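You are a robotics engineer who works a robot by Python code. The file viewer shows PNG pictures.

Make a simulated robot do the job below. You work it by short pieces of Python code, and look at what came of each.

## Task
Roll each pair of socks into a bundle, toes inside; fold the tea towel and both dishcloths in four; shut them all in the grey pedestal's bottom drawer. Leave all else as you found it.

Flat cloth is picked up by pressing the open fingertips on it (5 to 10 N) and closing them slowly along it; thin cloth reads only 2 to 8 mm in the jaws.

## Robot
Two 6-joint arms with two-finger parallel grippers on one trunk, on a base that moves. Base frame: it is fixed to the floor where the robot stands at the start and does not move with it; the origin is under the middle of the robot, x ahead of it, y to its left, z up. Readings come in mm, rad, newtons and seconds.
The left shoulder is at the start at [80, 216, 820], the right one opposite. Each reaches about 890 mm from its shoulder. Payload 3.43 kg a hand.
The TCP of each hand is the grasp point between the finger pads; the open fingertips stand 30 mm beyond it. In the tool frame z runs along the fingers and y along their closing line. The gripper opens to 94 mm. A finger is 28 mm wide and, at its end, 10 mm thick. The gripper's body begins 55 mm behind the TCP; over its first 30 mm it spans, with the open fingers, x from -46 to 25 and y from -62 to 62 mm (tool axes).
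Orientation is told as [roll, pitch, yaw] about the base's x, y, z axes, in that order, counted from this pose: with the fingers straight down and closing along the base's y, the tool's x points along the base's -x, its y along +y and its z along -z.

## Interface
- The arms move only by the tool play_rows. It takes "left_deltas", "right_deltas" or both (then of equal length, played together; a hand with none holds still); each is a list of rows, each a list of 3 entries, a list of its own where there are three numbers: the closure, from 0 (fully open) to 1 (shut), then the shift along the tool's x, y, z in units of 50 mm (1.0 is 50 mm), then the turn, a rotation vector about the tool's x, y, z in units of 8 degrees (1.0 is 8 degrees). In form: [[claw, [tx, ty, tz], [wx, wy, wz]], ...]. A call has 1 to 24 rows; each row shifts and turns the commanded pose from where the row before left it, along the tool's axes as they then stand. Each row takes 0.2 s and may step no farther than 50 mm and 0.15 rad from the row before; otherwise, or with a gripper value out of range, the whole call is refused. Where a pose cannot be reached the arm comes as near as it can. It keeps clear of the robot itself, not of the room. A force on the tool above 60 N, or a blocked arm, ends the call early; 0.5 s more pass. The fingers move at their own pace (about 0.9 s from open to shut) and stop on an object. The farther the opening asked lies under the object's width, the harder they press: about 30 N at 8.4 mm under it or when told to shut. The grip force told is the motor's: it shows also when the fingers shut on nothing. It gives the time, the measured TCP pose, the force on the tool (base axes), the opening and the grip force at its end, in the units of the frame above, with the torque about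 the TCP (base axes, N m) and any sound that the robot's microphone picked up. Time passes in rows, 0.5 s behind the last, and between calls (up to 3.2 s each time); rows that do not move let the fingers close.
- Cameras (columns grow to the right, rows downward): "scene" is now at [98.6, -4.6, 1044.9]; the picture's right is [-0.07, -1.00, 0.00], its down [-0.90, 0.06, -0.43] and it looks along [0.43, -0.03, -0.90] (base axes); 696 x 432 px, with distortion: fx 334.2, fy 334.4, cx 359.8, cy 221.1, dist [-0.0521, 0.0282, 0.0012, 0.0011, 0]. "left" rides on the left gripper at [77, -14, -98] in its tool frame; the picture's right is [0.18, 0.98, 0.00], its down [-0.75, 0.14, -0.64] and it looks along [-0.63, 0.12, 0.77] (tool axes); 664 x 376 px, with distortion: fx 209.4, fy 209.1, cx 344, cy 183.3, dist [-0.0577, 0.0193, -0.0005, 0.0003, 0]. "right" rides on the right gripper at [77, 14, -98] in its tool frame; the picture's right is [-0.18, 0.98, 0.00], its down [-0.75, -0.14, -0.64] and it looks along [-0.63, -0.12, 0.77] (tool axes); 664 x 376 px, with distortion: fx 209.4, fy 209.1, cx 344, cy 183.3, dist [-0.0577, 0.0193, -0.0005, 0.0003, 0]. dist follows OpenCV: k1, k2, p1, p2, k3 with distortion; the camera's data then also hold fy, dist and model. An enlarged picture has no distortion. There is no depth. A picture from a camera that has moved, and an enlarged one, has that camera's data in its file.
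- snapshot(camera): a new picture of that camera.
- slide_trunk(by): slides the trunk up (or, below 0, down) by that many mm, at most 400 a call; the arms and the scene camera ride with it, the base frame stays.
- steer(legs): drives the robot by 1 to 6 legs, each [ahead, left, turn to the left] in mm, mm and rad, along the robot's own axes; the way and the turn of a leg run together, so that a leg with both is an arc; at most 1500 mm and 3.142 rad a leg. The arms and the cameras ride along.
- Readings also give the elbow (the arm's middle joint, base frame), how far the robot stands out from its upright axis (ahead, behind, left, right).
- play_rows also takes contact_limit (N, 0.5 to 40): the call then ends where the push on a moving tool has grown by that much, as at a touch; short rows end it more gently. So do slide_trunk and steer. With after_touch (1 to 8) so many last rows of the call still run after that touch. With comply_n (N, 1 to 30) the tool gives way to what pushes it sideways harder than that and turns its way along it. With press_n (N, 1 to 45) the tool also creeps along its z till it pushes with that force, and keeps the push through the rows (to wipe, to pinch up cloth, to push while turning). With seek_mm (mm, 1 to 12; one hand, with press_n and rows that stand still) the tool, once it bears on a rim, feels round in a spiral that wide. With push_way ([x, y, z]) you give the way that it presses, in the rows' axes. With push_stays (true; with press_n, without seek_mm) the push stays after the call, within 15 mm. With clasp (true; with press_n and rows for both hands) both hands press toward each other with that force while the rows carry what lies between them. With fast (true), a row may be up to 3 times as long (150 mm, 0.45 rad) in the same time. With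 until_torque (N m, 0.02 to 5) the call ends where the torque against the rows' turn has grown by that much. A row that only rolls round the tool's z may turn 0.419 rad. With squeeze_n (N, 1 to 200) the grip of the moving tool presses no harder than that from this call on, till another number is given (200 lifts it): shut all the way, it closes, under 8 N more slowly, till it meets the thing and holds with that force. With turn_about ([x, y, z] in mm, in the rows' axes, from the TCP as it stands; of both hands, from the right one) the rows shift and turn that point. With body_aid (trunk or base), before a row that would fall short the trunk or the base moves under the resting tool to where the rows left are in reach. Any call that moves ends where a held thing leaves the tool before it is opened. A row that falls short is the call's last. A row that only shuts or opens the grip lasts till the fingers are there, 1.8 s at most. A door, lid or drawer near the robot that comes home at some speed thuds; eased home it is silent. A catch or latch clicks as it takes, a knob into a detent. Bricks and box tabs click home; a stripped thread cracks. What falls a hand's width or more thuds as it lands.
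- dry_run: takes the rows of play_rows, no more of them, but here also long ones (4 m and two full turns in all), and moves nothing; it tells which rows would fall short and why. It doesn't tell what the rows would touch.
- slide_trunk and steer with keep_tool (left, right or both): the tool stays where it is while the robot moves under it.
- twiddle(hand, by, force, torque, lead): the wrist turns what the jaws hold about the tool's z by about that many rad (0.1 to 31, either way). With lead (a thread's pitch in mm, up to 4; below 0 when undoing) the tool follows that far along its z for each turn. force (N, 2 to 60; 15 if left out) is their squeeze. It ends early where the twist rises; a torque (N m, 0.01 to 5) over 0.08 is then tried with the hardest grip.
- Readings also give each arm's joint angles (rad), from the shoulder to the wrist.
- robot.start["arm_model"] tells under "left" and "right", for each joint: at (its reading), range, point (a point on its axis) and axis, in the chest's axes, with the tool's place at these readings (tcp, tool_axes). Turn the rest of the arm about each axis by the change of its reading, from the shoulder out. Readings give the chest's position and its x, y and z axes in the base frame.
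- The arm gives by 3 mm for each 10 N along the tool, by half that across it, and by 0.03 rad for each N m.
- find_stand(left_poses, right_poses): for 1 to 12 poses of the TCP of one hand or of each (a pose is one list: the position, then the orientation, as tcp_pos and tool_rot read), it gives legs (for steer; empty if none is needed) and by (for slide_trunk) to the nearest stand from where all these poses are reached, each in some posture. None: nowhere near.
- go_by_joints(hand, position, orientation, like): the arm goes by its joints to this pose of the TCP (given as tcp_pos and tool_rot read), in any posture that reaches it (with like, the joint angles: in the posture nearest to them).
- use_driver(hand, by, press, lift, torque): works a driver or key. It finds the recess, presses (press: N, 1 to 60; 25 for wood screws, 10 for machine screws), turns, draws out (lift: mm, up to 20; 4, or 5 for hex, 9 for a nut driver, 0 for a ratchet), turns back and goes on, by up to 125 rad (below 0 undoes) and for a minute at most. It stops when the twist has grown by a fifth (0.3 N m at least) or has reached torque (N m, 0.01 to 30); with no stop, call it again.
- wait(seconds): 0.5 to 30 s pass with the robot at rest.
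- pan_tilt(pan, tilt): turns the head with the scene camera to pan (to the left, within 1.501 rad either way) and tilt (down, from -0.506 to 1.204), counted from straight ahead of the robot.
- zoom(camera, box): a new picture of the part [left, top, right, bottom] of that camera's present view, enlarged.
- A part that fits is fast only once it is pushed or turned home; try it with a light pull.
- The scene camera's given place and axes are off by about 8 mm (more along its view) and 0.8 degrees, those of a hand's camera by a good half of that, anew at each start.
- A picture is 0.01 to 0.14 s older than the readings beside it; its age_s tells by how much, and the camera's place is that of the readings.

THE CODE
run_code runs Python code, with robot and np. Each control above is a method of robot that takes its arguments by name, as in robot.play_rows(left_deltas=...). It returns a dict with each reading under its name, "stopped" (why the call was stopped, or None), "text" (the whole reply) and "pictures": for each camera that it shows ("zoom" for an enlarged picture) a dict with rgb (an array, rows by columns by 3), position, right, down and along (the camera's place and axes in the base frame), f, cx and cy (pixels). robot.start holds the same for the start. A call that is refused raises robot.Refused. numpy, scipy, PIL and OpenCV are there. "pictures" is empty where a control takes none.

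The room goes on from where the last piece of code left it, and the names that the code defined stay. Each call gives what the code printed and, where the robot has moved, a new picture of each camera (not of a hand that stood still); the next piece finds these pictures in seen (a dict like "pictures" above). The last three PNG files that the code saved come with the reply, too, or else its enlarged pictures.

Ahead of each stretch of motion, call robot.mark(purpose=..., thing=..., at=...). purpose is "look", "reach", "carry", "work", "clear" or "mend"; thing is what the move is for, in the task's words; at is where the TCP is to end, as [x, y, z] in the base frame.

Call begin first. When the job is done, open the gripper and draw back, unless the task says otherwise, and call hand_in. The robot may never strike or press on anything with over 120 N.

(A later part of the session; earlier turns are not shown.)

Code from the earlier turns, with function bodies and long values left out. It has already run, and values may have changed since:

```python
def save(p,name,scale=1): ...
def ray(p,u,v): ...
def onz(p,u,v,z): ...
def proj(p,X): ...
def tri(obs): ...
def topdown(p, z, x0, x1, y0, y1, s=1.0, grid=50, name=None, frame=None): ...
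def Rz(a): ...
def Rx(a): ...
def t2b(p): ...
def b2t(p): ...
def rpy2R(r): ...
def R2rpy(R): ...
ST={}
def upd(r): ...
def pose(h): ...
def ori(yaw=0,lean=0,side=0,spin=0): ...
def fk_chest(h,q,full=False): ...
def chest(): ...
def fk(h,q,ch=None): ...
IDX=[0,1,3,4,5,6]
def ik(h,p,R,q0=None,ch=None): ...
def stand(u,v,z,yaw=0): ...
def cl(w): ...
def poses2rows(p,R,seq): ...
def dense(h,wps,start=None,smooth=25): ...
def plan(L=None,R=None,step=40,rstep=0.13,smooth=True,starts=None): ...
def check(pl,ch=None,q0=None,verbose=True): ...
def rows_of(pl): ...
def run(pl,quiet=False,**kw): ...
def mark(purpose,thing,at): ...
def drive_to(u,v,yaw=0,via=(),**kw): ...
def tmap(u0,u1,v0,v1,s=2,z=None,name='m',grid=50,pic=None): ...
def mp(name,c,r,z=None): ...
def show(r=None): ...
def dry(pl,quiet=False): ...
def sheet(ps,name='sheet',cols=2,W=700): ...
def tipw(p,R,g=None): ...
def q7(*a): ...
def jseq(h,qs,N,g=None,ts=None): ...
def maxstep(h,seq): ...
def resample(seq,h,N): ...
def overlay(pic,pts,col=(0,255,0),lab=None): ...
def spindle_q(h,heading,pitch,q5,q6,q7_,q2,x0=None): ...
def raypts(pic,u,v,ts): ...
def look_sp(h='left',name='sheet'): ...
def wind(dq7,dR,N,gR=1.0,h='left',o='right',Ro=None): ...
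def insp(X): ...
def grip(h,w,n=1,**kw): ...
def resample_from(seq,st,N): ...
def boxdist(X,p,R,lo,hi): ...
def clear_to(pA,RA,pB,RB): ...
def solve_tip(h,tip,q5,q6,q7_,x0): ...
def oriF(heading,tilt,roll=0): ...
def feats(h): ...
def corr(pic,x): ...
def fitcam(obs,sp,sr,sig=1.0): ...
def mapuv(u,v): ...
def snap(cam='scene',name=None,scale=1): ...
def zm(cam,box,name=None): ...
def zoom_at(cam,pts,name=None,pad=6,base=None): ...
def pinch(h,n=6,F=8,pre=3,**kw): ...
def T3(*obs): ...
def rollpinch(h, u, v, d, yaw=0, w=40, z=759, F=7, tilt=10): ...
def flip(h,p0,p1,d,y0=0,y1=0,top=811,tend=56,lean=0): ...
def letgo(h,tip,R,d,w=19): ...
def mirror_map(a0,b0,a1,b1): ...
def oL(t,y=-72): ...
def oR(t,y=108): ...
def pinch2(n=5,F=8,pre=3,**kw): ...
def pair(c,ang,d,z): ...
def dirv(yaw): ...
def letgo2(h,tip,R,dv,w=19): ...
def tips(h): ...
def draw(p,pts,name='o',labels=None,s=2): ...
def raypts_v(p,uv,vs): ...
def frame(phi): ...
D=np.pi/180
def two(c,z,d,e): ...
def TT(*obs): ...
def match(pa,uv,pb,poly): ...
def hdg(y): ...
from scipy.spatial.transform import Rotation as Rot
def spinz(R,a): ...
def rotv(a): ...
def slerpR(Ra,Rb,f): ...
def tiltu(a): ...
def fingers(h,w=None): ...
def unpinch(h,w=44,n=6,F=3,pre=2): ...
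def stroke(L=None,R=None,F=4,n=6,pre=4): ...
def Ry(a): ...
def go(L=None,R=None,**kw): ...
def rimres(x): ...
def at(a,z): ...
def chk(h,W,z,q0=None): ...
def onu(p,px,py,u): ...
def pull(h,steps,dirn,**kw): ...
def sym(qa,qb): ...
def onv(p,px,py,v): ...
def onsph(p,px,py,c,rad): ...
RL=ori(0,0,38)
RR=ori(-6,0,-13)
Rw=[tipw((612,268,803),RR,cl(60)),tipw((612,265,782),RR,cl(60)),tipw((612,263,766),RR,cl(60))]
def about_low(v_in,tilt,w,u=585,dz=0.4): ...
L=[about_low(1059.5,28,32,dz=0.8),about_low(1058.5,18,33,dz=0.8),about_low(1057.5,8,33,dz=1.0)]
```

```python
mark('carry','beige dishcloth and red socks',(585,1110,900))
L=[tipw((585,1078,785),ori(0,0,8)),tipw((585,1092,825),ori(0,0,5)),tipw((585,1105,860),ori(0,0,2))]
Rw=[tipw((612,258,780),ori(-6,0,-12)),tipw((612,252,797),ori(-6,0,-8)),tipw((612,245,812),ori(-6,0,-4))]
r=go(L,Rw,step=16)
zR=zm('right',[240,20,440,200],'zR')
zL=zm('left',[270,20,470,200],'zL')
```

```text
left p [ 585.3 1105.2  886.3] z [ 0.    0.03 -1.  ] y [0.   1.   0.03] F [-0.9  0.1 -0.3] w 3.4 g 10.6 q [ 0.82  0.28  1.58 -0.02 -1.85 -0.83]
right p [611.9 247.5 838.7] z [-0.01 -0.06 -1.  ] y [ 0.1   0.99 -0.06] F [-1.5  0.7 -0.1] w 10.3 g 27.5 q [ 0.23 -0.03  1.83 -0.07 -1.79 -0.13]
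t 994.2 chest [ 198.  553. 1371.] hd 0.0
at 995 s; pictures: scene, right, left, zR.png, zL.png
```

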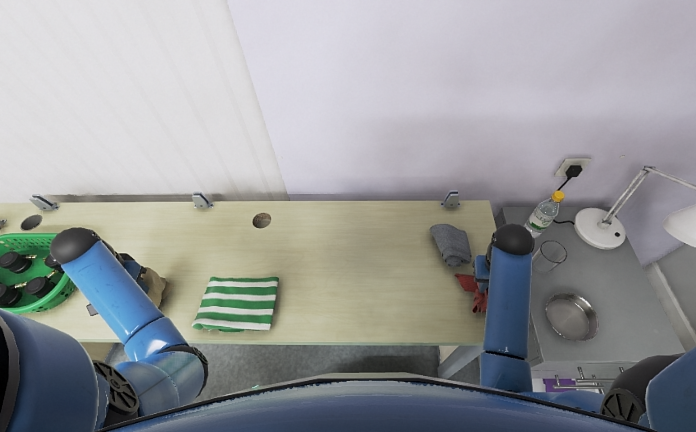

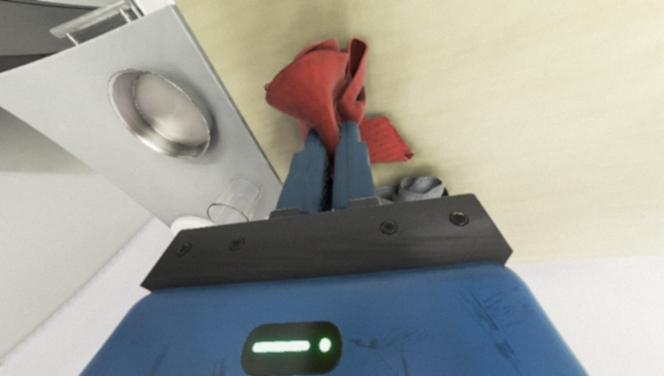

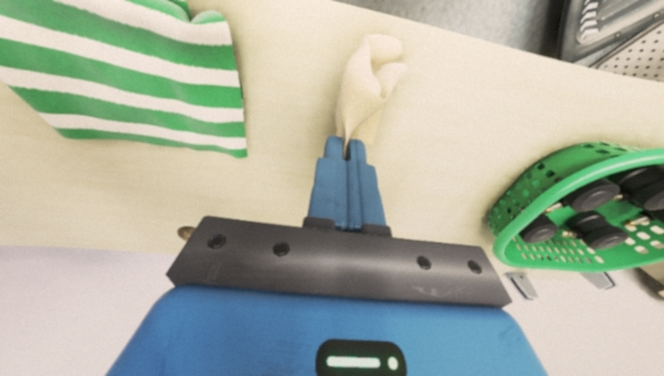

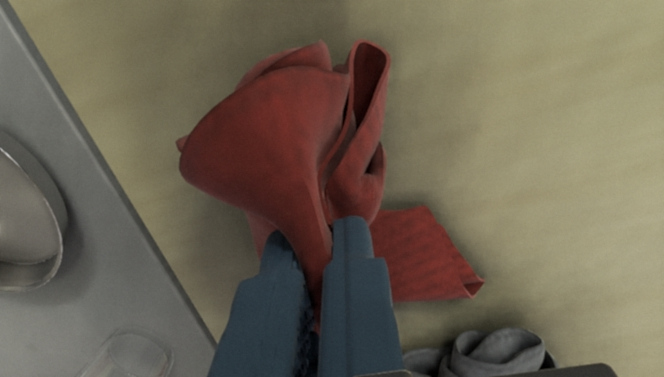

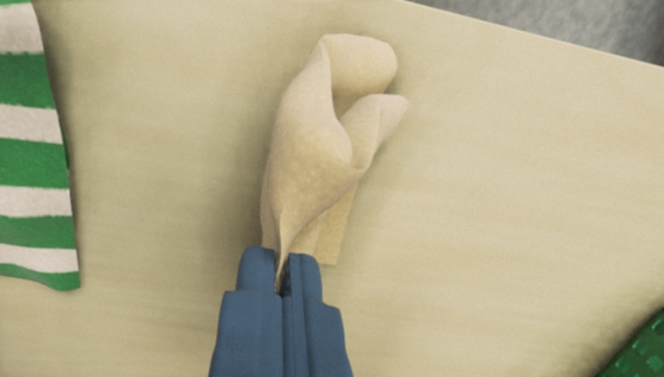

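```python
zS=zm('scene',[435,255,505,325],'zS')
zS2=zm('scene',[120,250,200,320],'zS2')
z2=zm('right',[255,25,425,175],'z2')
for nm,(px,py),z in [('cuff c1',(428,207),751),('cuff c2',(484,282),753),('cuff c3',(472,298),751),('edge1',(382,210),751),('edge2',(395,302),751)]:
    print(nm,b2t(onz(zR,px,py,z)).round(0))
```

```text
cuff c1 [629. 283. 751.]
cuff c2 [673. 303. 753.]
cuff c3 [683. 297. 751.]
edge1 [625. 263. 751.]
edge2 [675. 258. 751.]
at 995 s; pictures: zS.png, zS2.png, z2.png
```

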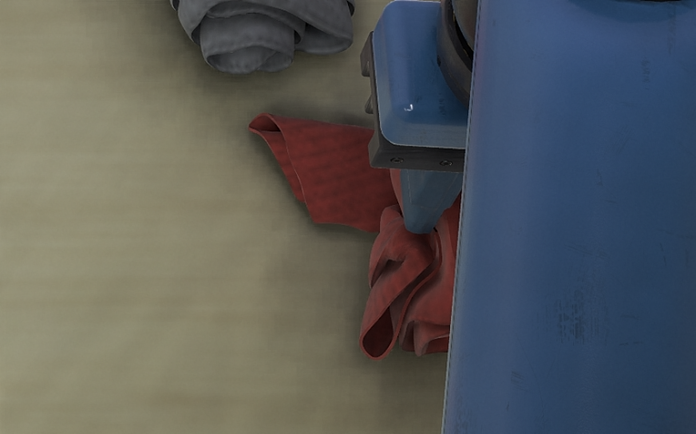

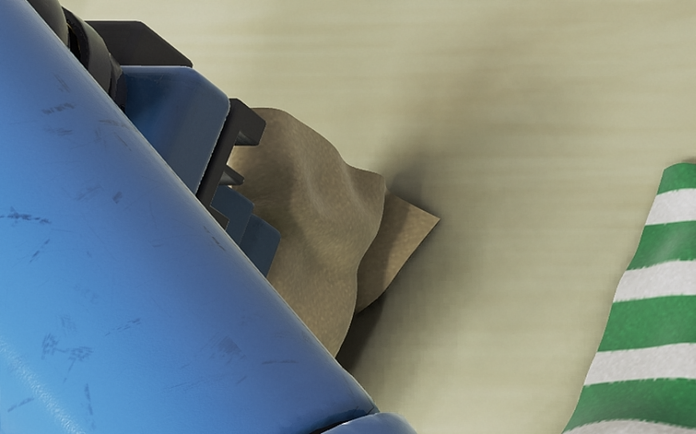

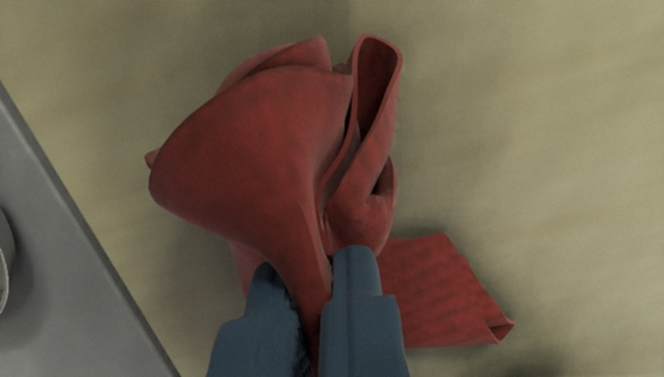

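```python
g0=tips('left')+[0,0,8]; print(g0)
c=b2t(onz(zS2,440,218,751)); print('corner on table',c.round(0),np.linalg.norm(c-g0))
for nm,(px,py) in [('outer corner',(385,178)),('far spine end',(262,110)),('bottom mid',(357,290)),('bottom near',(335,360))]:
    print(nm,[(z,b2t(onz(zS2,px,py,z)).round(0).tolist(),round(np.linalg.norm(b2t(onz(zS2,px,py,z))-g0))) for z in (755,775,800,830,860)])
z3=zm('left',[320,25,420,175],'z3')
z4=zm('left',[325,115,385,185],'z4')
z5=zm('scene',[135,258,175,312],'z5')
```

```text
[ 585.376 1106.067  864.314]
corner on table [ 650. 1093.  751.] 131.07334434260736
outer corner [(755, [668.0, 1122.0, 755.0], 138), (775, [659.0, 1109.0, 775.0], 116), (800, [648.0, 1093.0, 800.0], 91), (830, [635.0, 1073.0, 830.0], 69), (860, [622.0, 1053.0, 860.0], 64)]
far spine end [(755, [703.0, 1193.0, 755.0], 183), (775, [694.0, 1178.0, 775.0], 158), (800, [682.0, 1159.0, 800.0], 127), (830, [667.0, 1137.0, 830.0], 94), (860, [653.0, 1115.0, 860.0], 68)]
bottom mid [(755, [614.0, 1118.0, 755.0], 114), (775, [607.0, 1104.0, 775.0], 92), (800, [597.0, 1088.0, 800.0], 68), (830, [586.0, 1068.0, 830.0], 51), (860, [575.0, 1049.0, 860.0], 58)]
bottom near [(755, [582.0, 1117.0, 755.0], 110), (775, [576.0, 1104.0, 775.0], 90), (800, [567.0, 1087.0, 800.0], 69), (830, [557.0, 1068.0, 830.0], 59), (860, [547.0, 1048.0, 860.0], 70)]
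at 995 s; pictures: z3.png, z4.png, z5.png
```

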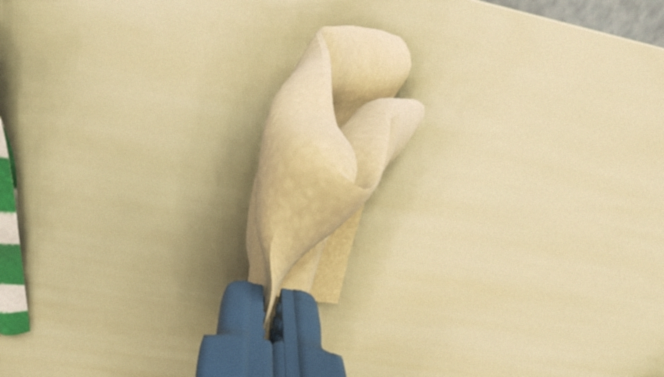

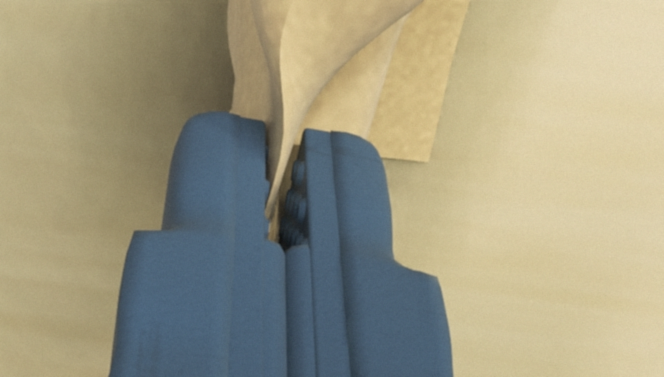

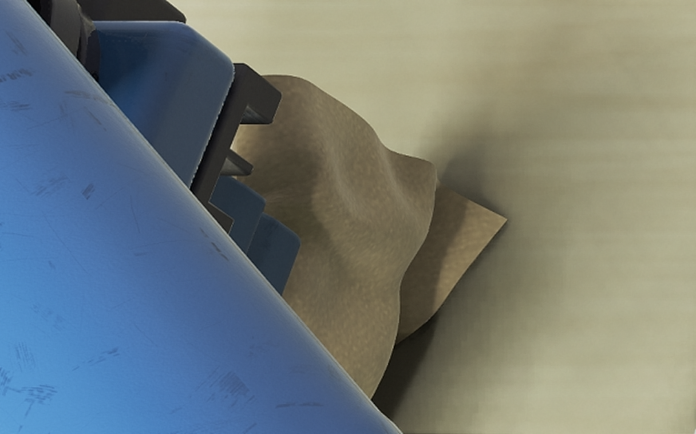

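```python
def fwd(a,R): return rotv([0,-a,0])@R if False else Rot.from_rotvec([0,-a*D,0]).as_matrix()@R
print(fwd(10,ori(0))[:,2])
L=[tipw((590,1100,895),ori(0,4,2)),tipw((610,1030,915),ori(0,8,6)),tipw((635,900,920),ori(0,8,14)),tipw((655,790,920),ori(0,8,20))]
Rw=[tipw((613,248,872),fwd(2,ori(-4,0,-2))),tipw((618,275,905),fwd(9,ori(20,0,0))),tipw((630,315,918),fwd(11,ori(85,0,0))),tipw((640,350,920),fwd(11,ori(150,0,0)))]
pl=plan(L,Rw,25,0.14,True); print(len(pl['left'])); check(pl); print(dry(pl,True))
# laying beige at several chest heights
vb=-118
def beige_path(vb):
    return [tipw((355,vb,290),ori(-90,8,24)),tipw((418,vb,222),ori(-90,8,35)),tipw((430,vb,190),ori(-90,8,38)),tipw((386,vb,176),ori(-90,8,35)),tipw((360,vb,152),ori(-90,8,31)),tipw((332,vb,122),ori(-90,8,25)),tipw((305,vb,97),ori(-90,8,20)),tipw((294,vb,86),ori(-90,8,18)),tipw((398,vb,85),ori(-90,8,37))]
for cz in (745,800,850,880):
    ch=stand(90,345,cz,-90); q=None; print('chest',cz)
    for w in beige_path(vb):
        q,e=ik('left',w[0],w[1],q0=q,ch=ch); print('  ',(w[0]+30*w[1][:,2]).round(0),q[IDX].round(2),round(e,2))
```

```text
[ 0.174  0.    -0.985]
22
left 22 rows; max err 0.0 at 4 min [-0.17  0.02  1.64 -0.4  -1.98 -0.82] max [ 0.82  0.28  2.11  0.03 -1.88 -0.04] end [-0.17  0.06  2.04 -0.4  -1.98 -0.04]
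right 22 rows; max err 0.0 at 3 min [-0.04 -0.05  1.9  -0.05 -1.96 -2.58] max [ 0.24 -0.02  2.19  0.03 -1.86 -0.16] end [-0.04 -0.02  2.17 -0.01 -1.96 -2.58]
every row is in reach
chest 745
   [ 355. -118.  290.] [-0.13  0.05  2.01 -0.46 -1.93 -0.1 ] 0.0
   [ 418. -118.  222.] [-0.06 -0.01  1.79 -0.61 -1.64 -0.07] 0.0
   [ 430. -118.  190.] [-0.05 -0.02  1.68 -0.66 -1.53 -0.01] 0.0
   [ 386. -118.  176.] [-0.15 -0.01  1.64 -0.62 -1.57  0.08] 0.0
   [ 360. -118.  152.] [-0.18  0.    1.58 -0.56 -1.54  0.15] 0.0
   [ 332. -118.  122.] [-0.2   0.01  1.51 -0.46 -1.48  0.2 ] 0.0
   [ 305. -118.   97.] [-0.22  0.03  1.44 -0.37 -1.42  0.25] 0.0
   [ 294. -118.   86.] [-0.23  0.04  1.41 -0.34 -1.39  0.27] 0.0
   [ 398. -118.   85.] [-0.14  0.05  1.27 -0.68 -1.32  0.26] 0.0
chest 800
   [ 355. -118.  290.] [-0.13  0.01  1.88 -0.44 -1.77 -0.02] 0.0
   [ 418. -118.  222.] [-0.06 -0.01  1.62 -0.61 -1.5   0.03] 0.0
   [ 430. -118.  190.] [-0.05  0.    1.48 -0.68 -1.4   0.1 ] 0.0
   [ 386. -118.  176.] [-0.15  0.02  1.44 -0.63 -1.43  0.19] 0.0
   [ 360. -118.  152.] [-0.18  0.03  1.38 -0.57 -1.39  0.24] 0.0
   [ 332. -118.  122.] [-0.2   0.05  1.29 -0.47 -1.32  0.29] 0.0
   [ 305. -118.   97.] [-0.23  0.08  1.2  -0.39 -1.24  0.32] 0.0
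   [ 294. -118.   86.] [-0.23  0.09  1.16 -0.36 -1.2   0.33] 0.0
   [ 398. -118.   85.] [-0.14  0.14  0.97 -0.73 -1.15  0.41] 0.0
chest 850
   [ 355. -118.  290.] [-0.13 -0.01  1.74 -0.43 -1.63  0.05] 0.0
   [ 418. -118.  222.] [-0.06  0.01  1.44 -0.63 -1.37  0.12] 0.0
   [ 430. -118.  190.] [-0.05  0.04  1.27 -0.7  -1.27  0.21] 0.0
   [ 386. -118.  176.] [-0.15  0.06  1.22 -0.65 -1.29  0.29] 0.0
   [ 360. -118.  152.] [-0.18  0.09  1.14 -0.59 -1.24  0.35] 0.0
   [ 332. -118.  122.] [-0.2   0.13  1.03 -0.5  -1.15  0.38] 0.0
   [ 305. -118.   97.] [-0.23  0.17  0.91 -0.43 -1.05  0.41] 0.0
   [ 294. -118.   86.] [-0.23  0.19  0.84 -0.4  -1.    0.43] 0.0
   [ 398. -118.   85.] [-0.14  0.33  0.47 -0.86 -0.93  0.67] 0.0
chest 880
   [ 355. -118.  290.] [-0.13 -0.01  1.65 -0.43 -1.55  0.09] 0.0
   [ 418. -118.  222.] [-0.06  0.03  1.31 -0.64 -1.28  0.18] 0.0
   [ 430. -118.  190.] [-0.05  0.09  1.12 -0.73 -1.18  0.29] 0.0
   [ 386. -118.  176.] [-0.15  0.11  1.06 -0.68 -1.2   0.37] 0.0
   [ 360. -118.  152.] [-0.18  0.15  0.96 -0.62 -1.14  0.42] 0.0
   [ 332. -118.  122.] [-0.2   0.2   0.82 -0.54 -1.03  0.46] 0.0
   [ 305. -118.   97.] [-0.23  0.27  0.64 -0.48 -0.9   0.5 ] 0.0
   [ 294. -118.   86.] [-0.23  0.32  0.51 -0.47 -0.82  0.53] 0.0
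   [ 398. -118.   85.] [-0.12  0.42  0.22 -0.96 -0.78  0.82] 16.82
at 995 s; pictures: scene
```

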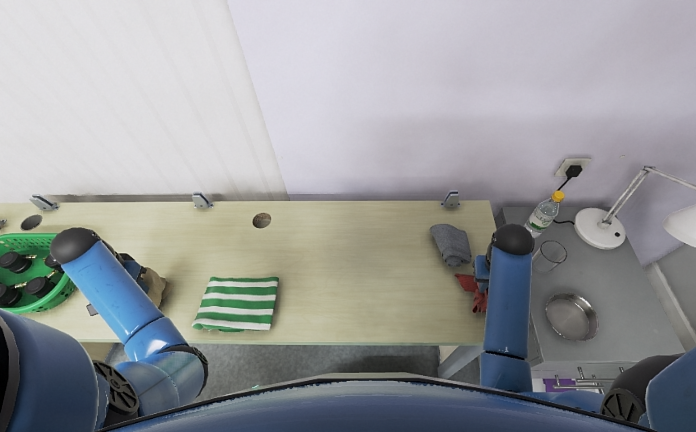

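```python
mark('carry','beige dishcloth and red socks',(655,790,945))
L=[tipw((590,1100,895),ori(0,4,2)),tipw((610,1030,915),ori(0,9,6)),tipw((635,900,920),ori(0,9,14)),tipw((655,790,920),ori(0,9,20))]
r=go(L,Rw,step=25)
zS=zm('scene',[200,200,500,340],'zS')
zR=zm('right',[240,20,440,200],'zR')
zL=zm('left',[270,20,470,200],'zL')
```

```text
left p [650.  780.1 948.2] z [ 0.15  0.34 -0.93] y [0.   0.94 0.34] F [ 2.   1.  -0.7] w 3.4 g 10.6 q [-0.17  0.05  2.05 -0.4  -1.97 -0.04]
right p [634.3 350.4 949.6] z [ 0.19  0.   -0.98] y [-0.49 -0.87 -0.1 ] F [-0.5  0.7 -0.7] w 9.8 g 25.7 q [-0.04 -0.01  2.16 -0.   -1.96 -2.58]
t 999.5 chest [ 198.  553. 1371.] hd 0.0
at 1000 s; pictures: scene, right, left, zS.png, zR.png, zL.png
```

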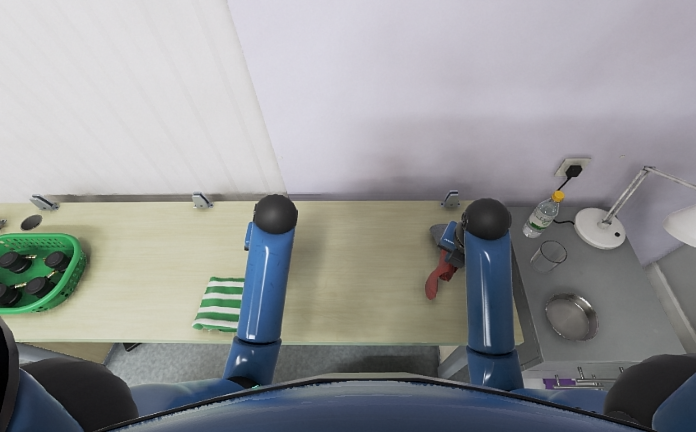

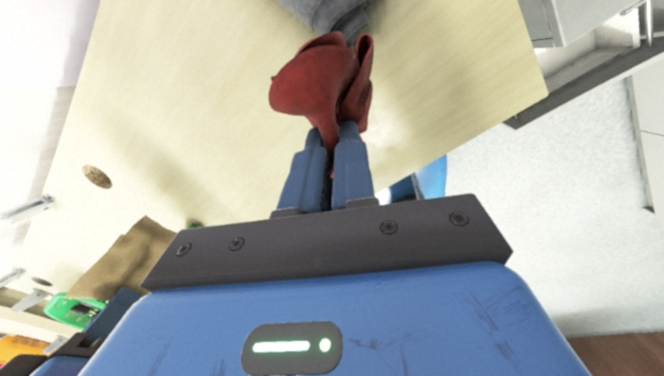

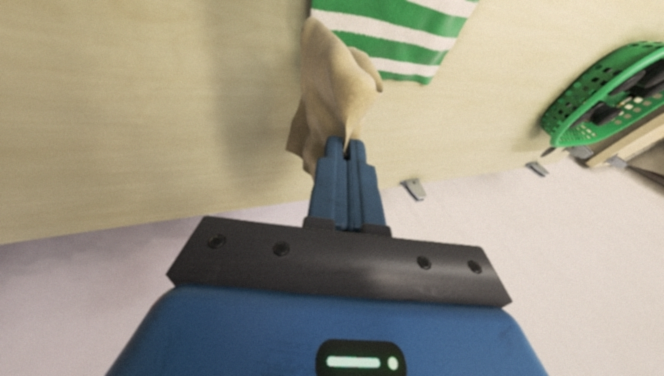

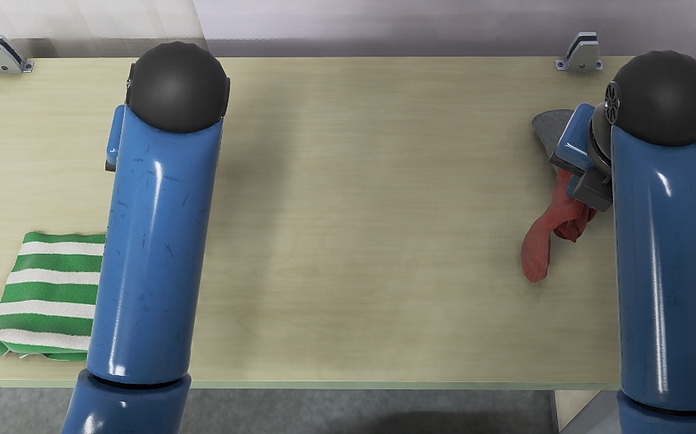

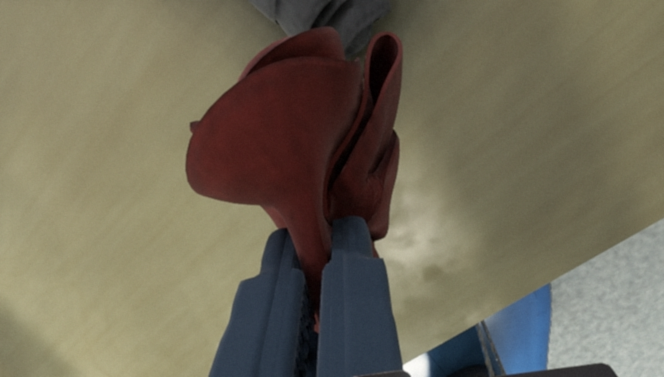

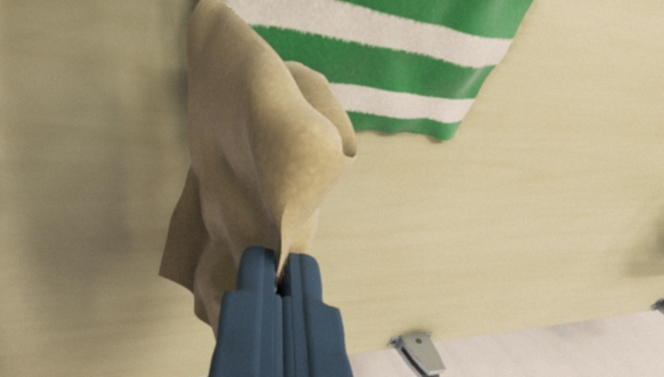

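```python
z1=zm('right',[25,200,175,330],'z1')
z2=zm('scene',[410,225,490,310],'z2')
pl_=snap('left'); print(proj(pl_,t2b(np.array([tips('right'),tips('right')-[0,0,120]]))))
```

```text
[[ 1.541e+08 -9.106e+06]
 [-1.121e+05 -1.638e+04]]
at 1003 s; pictures: z1.png, z2.png
```

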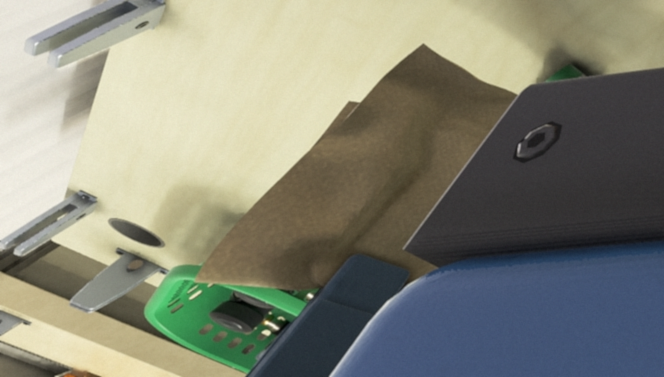

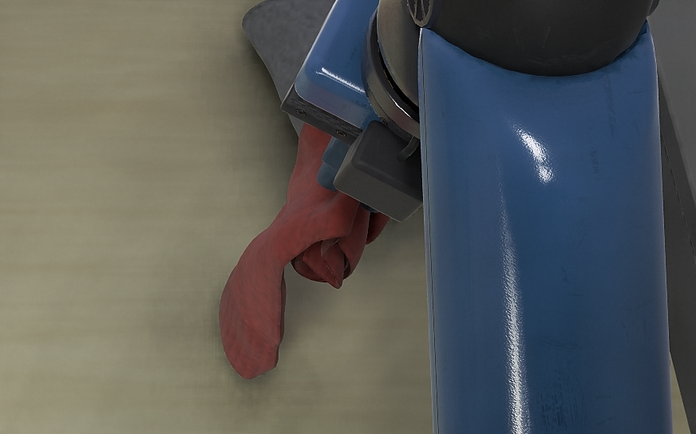

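```python
g=tips('right'); Rm=pose('right')[1]
for nm,(px,py) in [('tail end',(250,377)),('tail left',(220,305)),('tail neck',(275,235)),('roll end',(335,287))]:
    print(nm)
    for z in (780,800,820,840,860,880,900):
        P=b2t(onz(z2,px,py,z)); print('  ',z,P.round(0),'tool',(Rm.T@(P-g)).round(0),round(np.linalg.norm(P-g)))
```

```text
tail end
   780 [595. 384. 780.] tool [-77.   6. 129.] 151
   800 [588. 388. 800.] tool [-82.   5. 108.] 136
   820 [581. 392. 820.] tool [-87.   3.  87.] 123
   840 [574. 396. 840.] tool [-92.   1.  66.] 114
   860 [566. 400. 860.] tool [-97.  -1.  45.] 107
   880 [559. 404. 880.] tool [-102.   -3.   24.] 105
   900 [552. 408. 900.] tool [-107.   -5.    3.] 108
tail left
   780 [635. 395. 780.] tool [-49. -22. 137.] 147
   800 [626. 399. 800.] tool [-55. -24. 116.] 130
   820 [618. 403. 820.] tool [-61. -25.  94.] 115
   840 [610. 406. 840.] tool [-66. -26.  73.] 102
   860 [602. 410. 860.] tool [-72. -27.  52.] 93
   880 [593. 414. 880.] tool [-78. -28.  31.] 88
   900 [585. 418. 900.] tool [-84. -29.  10.] 89
tail neck
   780 [674. 361. 780.] tool [  1. -13. 144.] 145
   800 [665. 366. 800.] tool [ -6. -14. 123.] 124
   820 [656. 370. 820.] tool [-13. -15. 101.] 103
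   840 [647. 375. 840.] tool [-19. -17.  80.] 84
   860 [637. 380. 860.] tool [-26. -18.  59.] 67
   880 [628. 384. 880.] tool [-33. -20.  37.] 54
   900 [619. 389. 900.] tool [-40. -21.  16.] 48
roll end
   780 [644. 334. 780.] tool [-10.  26. 138.] 141
   800 [636. 339. 800.] tool [-17.  24. 117.] 121
   820 [627. 344. 820.] tool [-24.  21.  96.] 101
   840 [619. 349. 840.] tool [-30.  19.  75.] 83
   860 [610. 355. 860.] tool [-37.  17.  54.] 67
   880 [602. 360. 880.] tool [-44.  14.  32.] 56
   900 [593. 365. 900.] tool [-50.  12.  11.] 53
at 1003 s; pictures: none, as the robot has not moved
```

```python
print(TT((z1,422,45),(zL,160,273)))
print(tips('left'))
```

```text
(array([736.598, 764.481, 816.351]), 0.1)
[654.479 790.227 920.309]
at 1003 s; pictures: none, as the robot has not moved
```

```python
mark('carry','beige dishcloth and red socks',(327,-112,945))
r=drive_to(90,345,-90,via=[(130,450,-25)])
print(tips('left'),tips('right'),ST['left_grip_width'],ST['right_grip_width'],chest()[0], r.get('stopped'))
```

```text
left p [ 318.3 -108.   948.5] z [ 0.34 -0.15 -0.93] y [ 0.94 -0.01  0.34] F [ 2.4 -0.9 -1. ] w 3.3 g 10.4 q [-0.17  0.05  2.05 -0.4  -1.97 -0.04]
right p [-111.6  -89.6  949.6] z [ 0.   -0.19 -0.98] y [-0.87  0.49 -0.1 ] F [-0.8 -0.1 -1.1] w 9.6 g 25.7 q [-0.03 -0.01  2.16 -0.   -1.96 -2.59]
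t 1007.6 chest [  94.  346. 1371.] hd -1.572
[ 328.365 -112.593  920.609] [-111.544  -95.199  920.135] 3.3 9.6 [  93.974  346.067 1370.9  ] None
at 1008 s; pictures: scene, right, left
```

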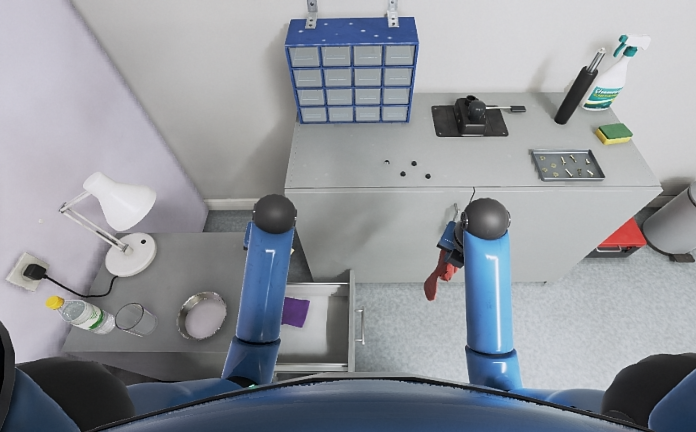

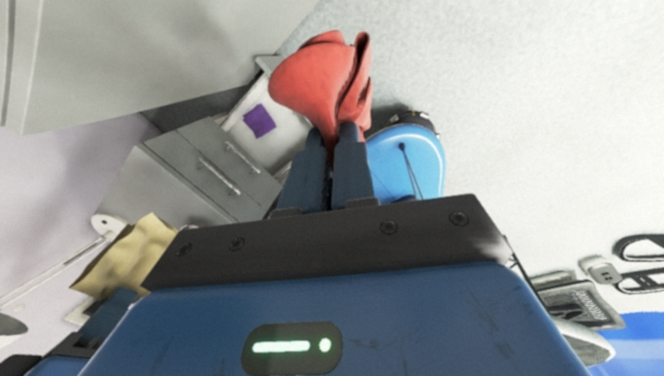

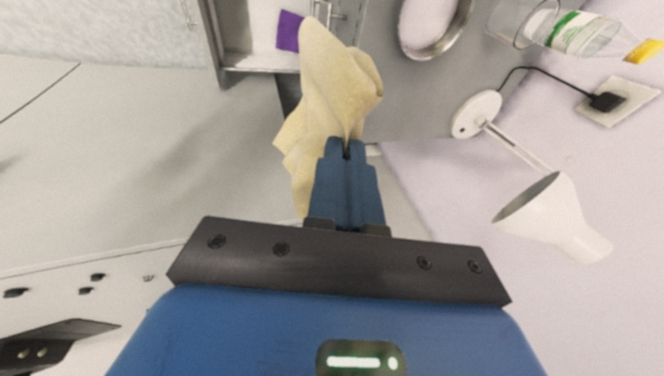

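```python
import cv2
from PIL import Image
def ovl(p,polys,name):
    im=p['rgb'].copy()
    for P,col in polys:
        P=np.array(P,float); Q=np.concatenate([np.linspace(P[i],P[i+1],12) for i in range(len(P)-1)])
        uv=proj(p,t2b(Q)); cv2.polylines(im,[np.round(uv*8).astype(np.int32)],False,col,1,cv2.LINE_AA,3)
    Image.fromarray(im).resize((im.shape[1]*2,im.shape[0]*2),Image.LANCZOS).save(name+'.png')
DRW=[([(466,0,186),(175,0,186),(175,-331,186),(466,-331,186)],(255,0,0)),([(466,0,73),(175,0,73),(175,-331,73),(466,-331,73)],(0,200,0)),([(142,41,278),(142,-372,278),(160,-372,278),(160,41,278),(142,41,278)],(0,0,255)),([(100,-87,161.5),(100,-253,161.5)],(255,128,0)),([(466,-322,76),(370,-322,76),(370,-190,76),(466,-190,76)],(255,0,255))]
zz=zm('scene',[255,255,385,385]); ovl(zz,DRW,'ov')
```

```text
at 1010 s; pictures: ov.png
```

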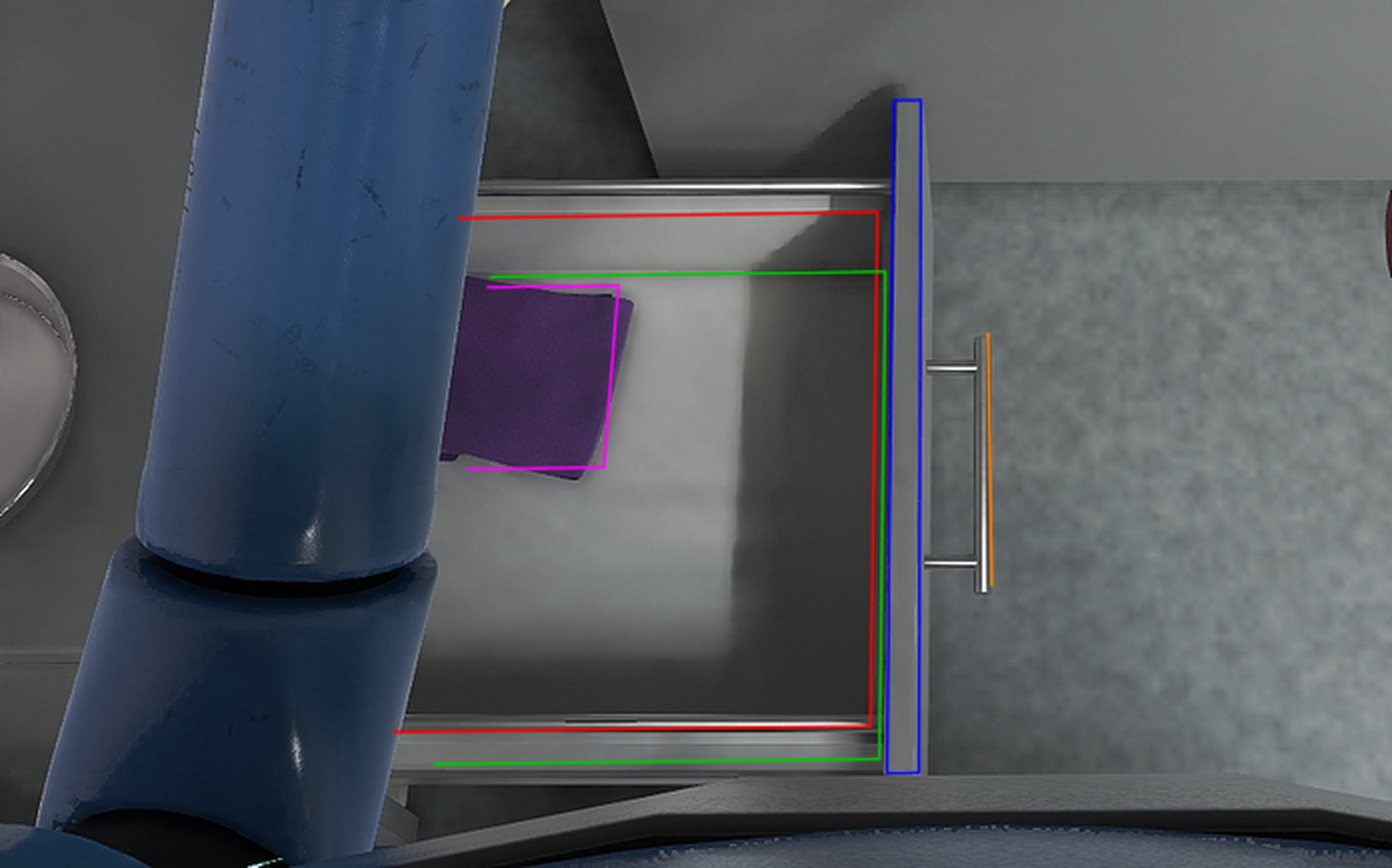

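```python
vb=-104
def beige_path(vb,ln=-3):
    return [tipw((358,vb,290),ori(-90,2,26)),tipw((418,vb,222),ori(-90,ln,35)),tipw((430,vb,190),ori(-90,ln,38)),tipw((386,vb,176),ori(-90,ln,35)),tipw((360,vb,152),ori(-90,ln,31)),tipw((334,vb,122),ori(-90,ln,26)),tipw((310,vb,98),ori(-90,ln,22)),tipw((300,vb,86),ori(-90,ln,22)),tipw((405,vb,84),ori(-90,ln,37))]
ch=stand(94,346,835,-90); q=None
for w in beige_path(vb):
    q,e=ik('left',w[0],w[1],q0=q,ch=ch); print('  ',(w[0]+30*w[1][:,2]).round(0),q[IDX].round(2),round(e,2))
mark('carry','beige dishcloth',(318,-108,412))
r=upd(robot.slide_trunk(by=-400)); print(r['stopped'],chest()[0])
r=upd(robot.slide_trunk(by=-136)); print(r['stopped'],chest()[0],tips('left'),tips('right'),ST['left_grip_width'],ST['right_grip_width'])
```

```text
[ 358. -104.  290.] [-0.15  0.03  1.74 -0.46 -1.78  0.04] 0.0
   [ 418. -104.  222.] [-0.07  0.09  1.4  -0.6  -1.59  0.1 ] 0.0
   [ 430. -104.  190.] [-0.06  0.12  1.23 -0.66 -1.49  0.18] 0.0
   [ 386. -104.  176.] [-0.15  0.14  1.18 -0.59 -1.5   0.26] 0.0
   [ 360. -104.  152.] [-0.18  0.17  1.1  -0.52 -1.45  0.31] 0.0
   [ 334. -104.  122.] [-0.2   0.21  0.97 -0.44 -1.36  0.35] 0.0
   [ 310. -104.   98.] [-0.23  0.25  0.84 -0.38 -1.26  0.38] 0.0
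   [ 300. -104.   86.] [-0.25  0.3   0.73 -0.38 -1.21  0.43] 0.0
   [ 405. -104.   84.] [-0.12  0.44  0.34 -0.74 -1.07  0.6 ] 0.0
None [ 94.082 345.539 970.9  ]
None [ 94.001 345.656 834.8  ] [ 328.508 -112.924  385.209] [-110.989  -95.504  384.935] 3.3 9.6
at 1018 s; pictures: scene, right, left
```

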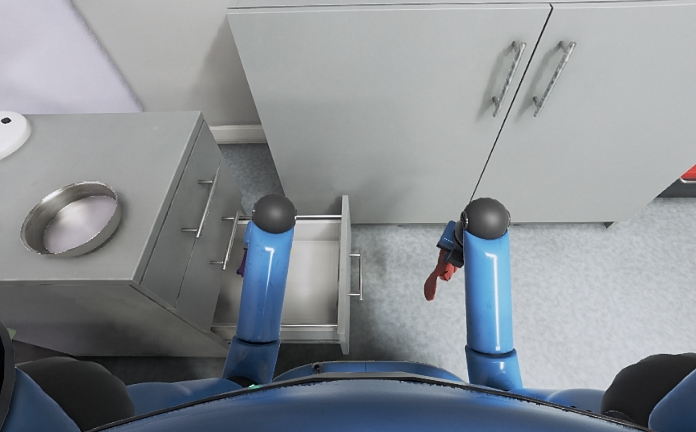

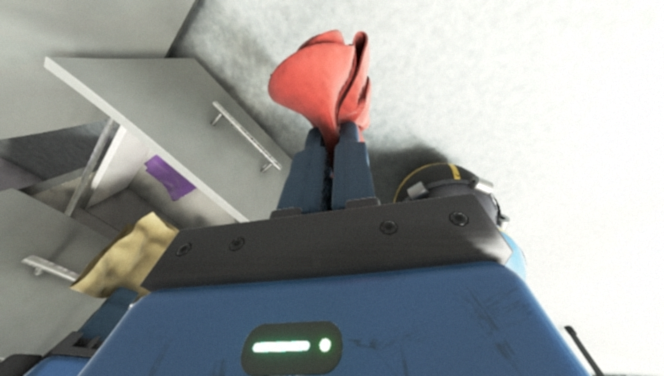

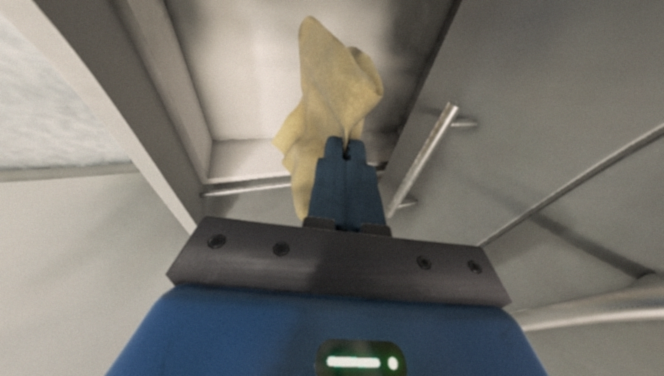

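```python
mark('carry','beige dishcloth',(350,vb,175))
ln=-2
L=[tipw((358,vb,290),ori(-90,4,27)),tipw((416,vb,226),ori(-90,0,36)),tipw((436,vb,201),ori(-90,ln,39))]
r=go(L,None,step=30,quiet=True)
L=[tipw((410,vb,187),ori(-90,ln,37)),tipw((382,vb,175),ori(-90,ln,35)),tipw((358,vb,154),ori(-90,ln,32))]
r=go(L,None,step=12)
zL=zm('left',[230,10,450,200],'zL')
zS=zm('scene',[200,200,360,340],'zS')
```

```text
left p [ 341.2 -106.   180.2] z [ 0.53  0.03 -0.85] y [0.85 0.01 0.53] F [ 1.5  0.  -0.3] w 3.3 g 10.1 q [-0.2   0.16  1.12 -0.54 -1.46  0.33]
right p [-111.1  -89.9  413.6] z [ 0.   -0.19 -0.98] y [-0.87  0.49 -0.1 ] F [-0.3  1.2 -0.8] w 9.6 g 25.1 q [-0.04 -0.01  2.17 -0.   -1.96 -2.59]
t 1022.0 chest [ 94. 345. 835.] hd -1.572
at 1022 s; pictures: scene, left, zL.png, zS.png
```

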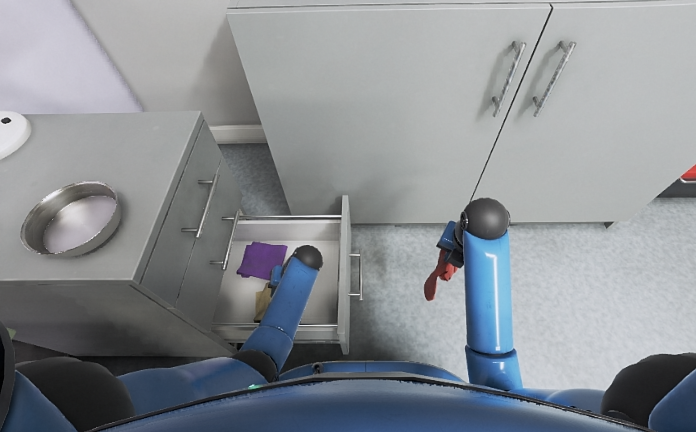

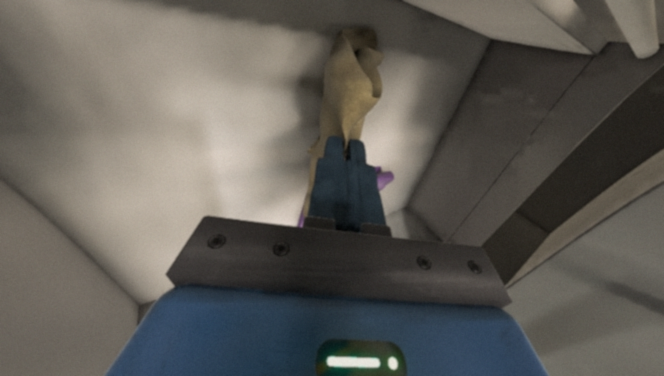

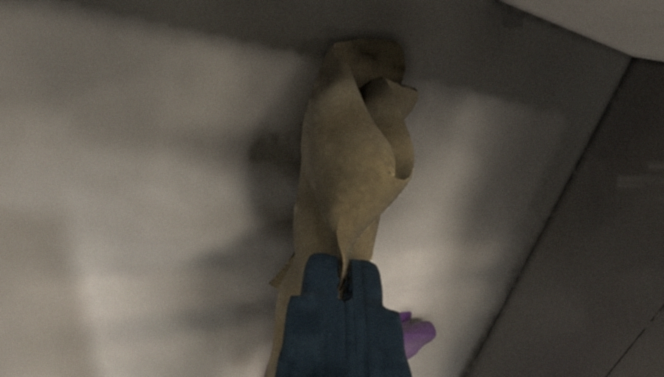

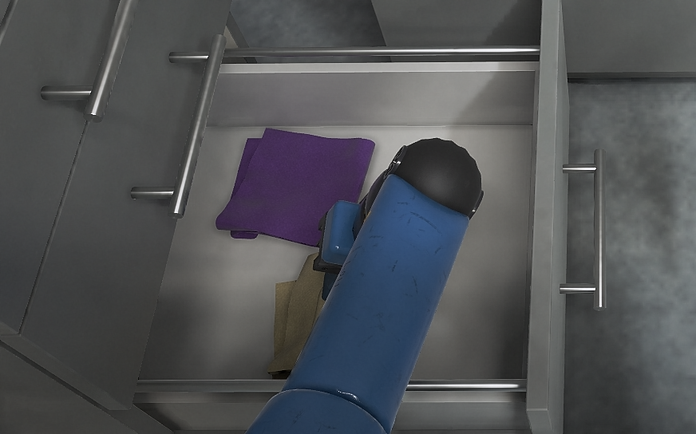

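```python
z1=zm('left',[280,110,360,200])
def bright(p,name,g=0.6):
    im=(255*(p['rgb']/255.0)**g); im=np.clip((im-im.min())/(np.percentile(im,99.7)-im.min())*255,0,255).astype(np.uint8); Image.fromarray(im).resize((im.shape[1]*3//2,im.shape[0]*3//2),Image.LANCZOS).save(name+'.png')
bright(z1,'z1')
z2=zm('scene',[240,270,300,332]); bright(z2,'z2')
print(b2t(onz(zL,271,283,75)).round(0),b2t(onz(zL,271,283,85)).round(0))
for px,py in [(276,282),(274,378),(310,253),(296,280)]: print(b2t(onz(zS,px,py,77)).round(0))
```

```text
[ 371. -151.   75.] [ 366. -144.   85.]
[ 442. -145.   77.]
[427. -45.  77.]
[ 411. -176.   77.]
[ 421. -146.   77.]
at 1022 s; pictures: z1.png, z2.png
```

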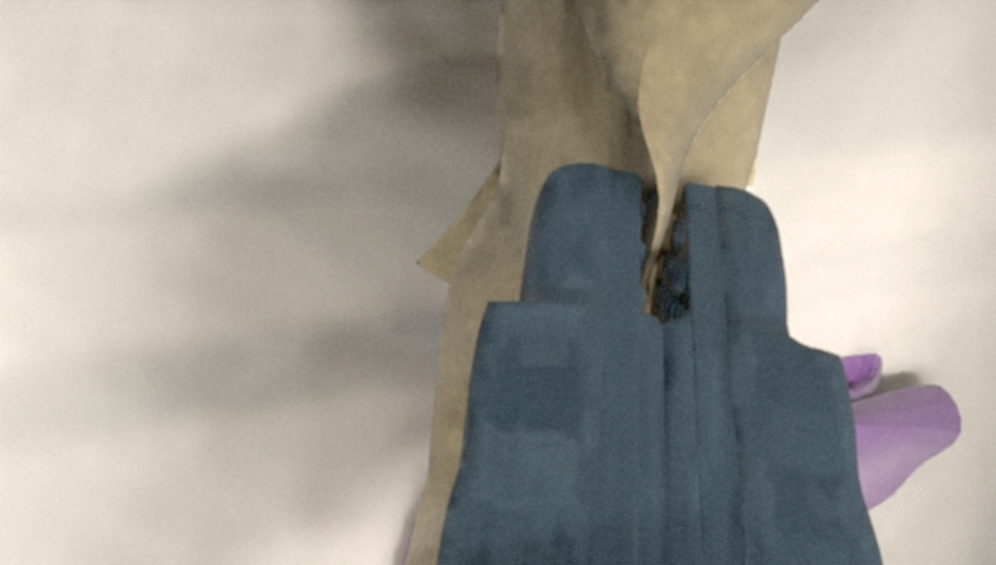

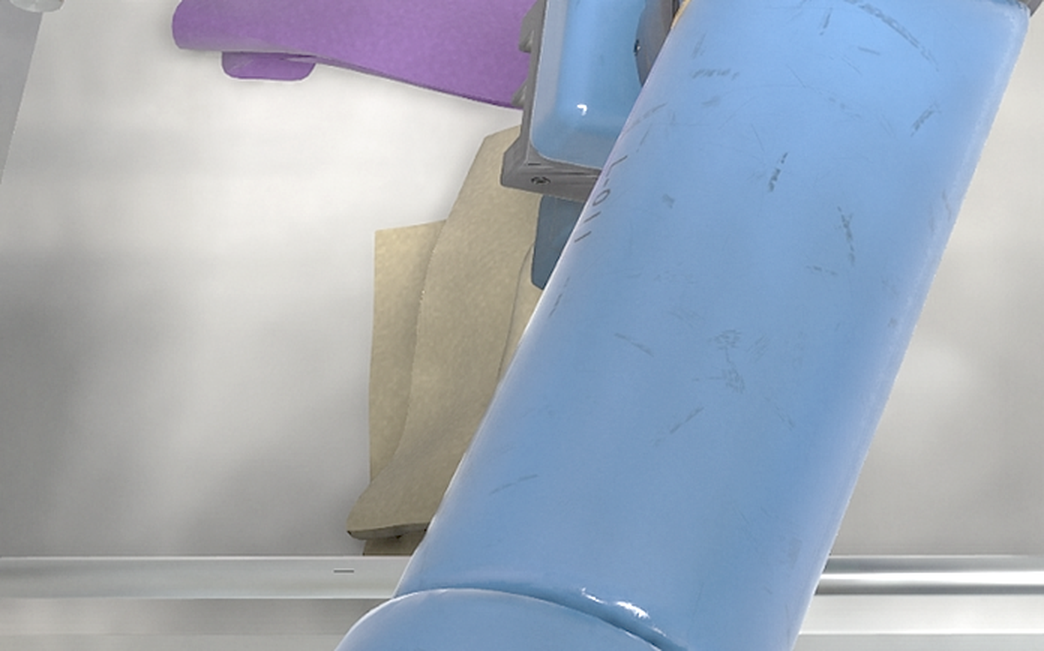

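```python
L=[tipw((332,vb,138),ori(-90,0,28)),tipw((298,vb,128),ori(-90,0,20))]
r=go(L,None,step=12)
z1=zm('left',[250,60,400,220]); bright(z1,'z1')
z2=zm('scene',[245,265,315,335]); bright(z2,'z2')
```

```text
left p [ 288.4 -103.8  155.8] z [ 0.34  0.   -0.94] y [0.94 0.   0.34] F [ 0.7 -0.4  0.3] w 3.3 g 9.7 q [-0.24  0.15  1.11 -0.35 -1.36  0.33]
right p [-111.1  -89.9  413.7] z [ 0.   -0.19 -0.98] y [-0.87  0.49 -0.1 ] F [-0.2  1.3 -0.8] w 9.6 g 25.4 q [-0.04 -0.01  2.16 -0.   -1.96 -2.59]
t 1023.4 chest [ 94. 346. 835.] hd -1.57
at 1024 s; pictures: scene, left, z1.png, z2.png
```

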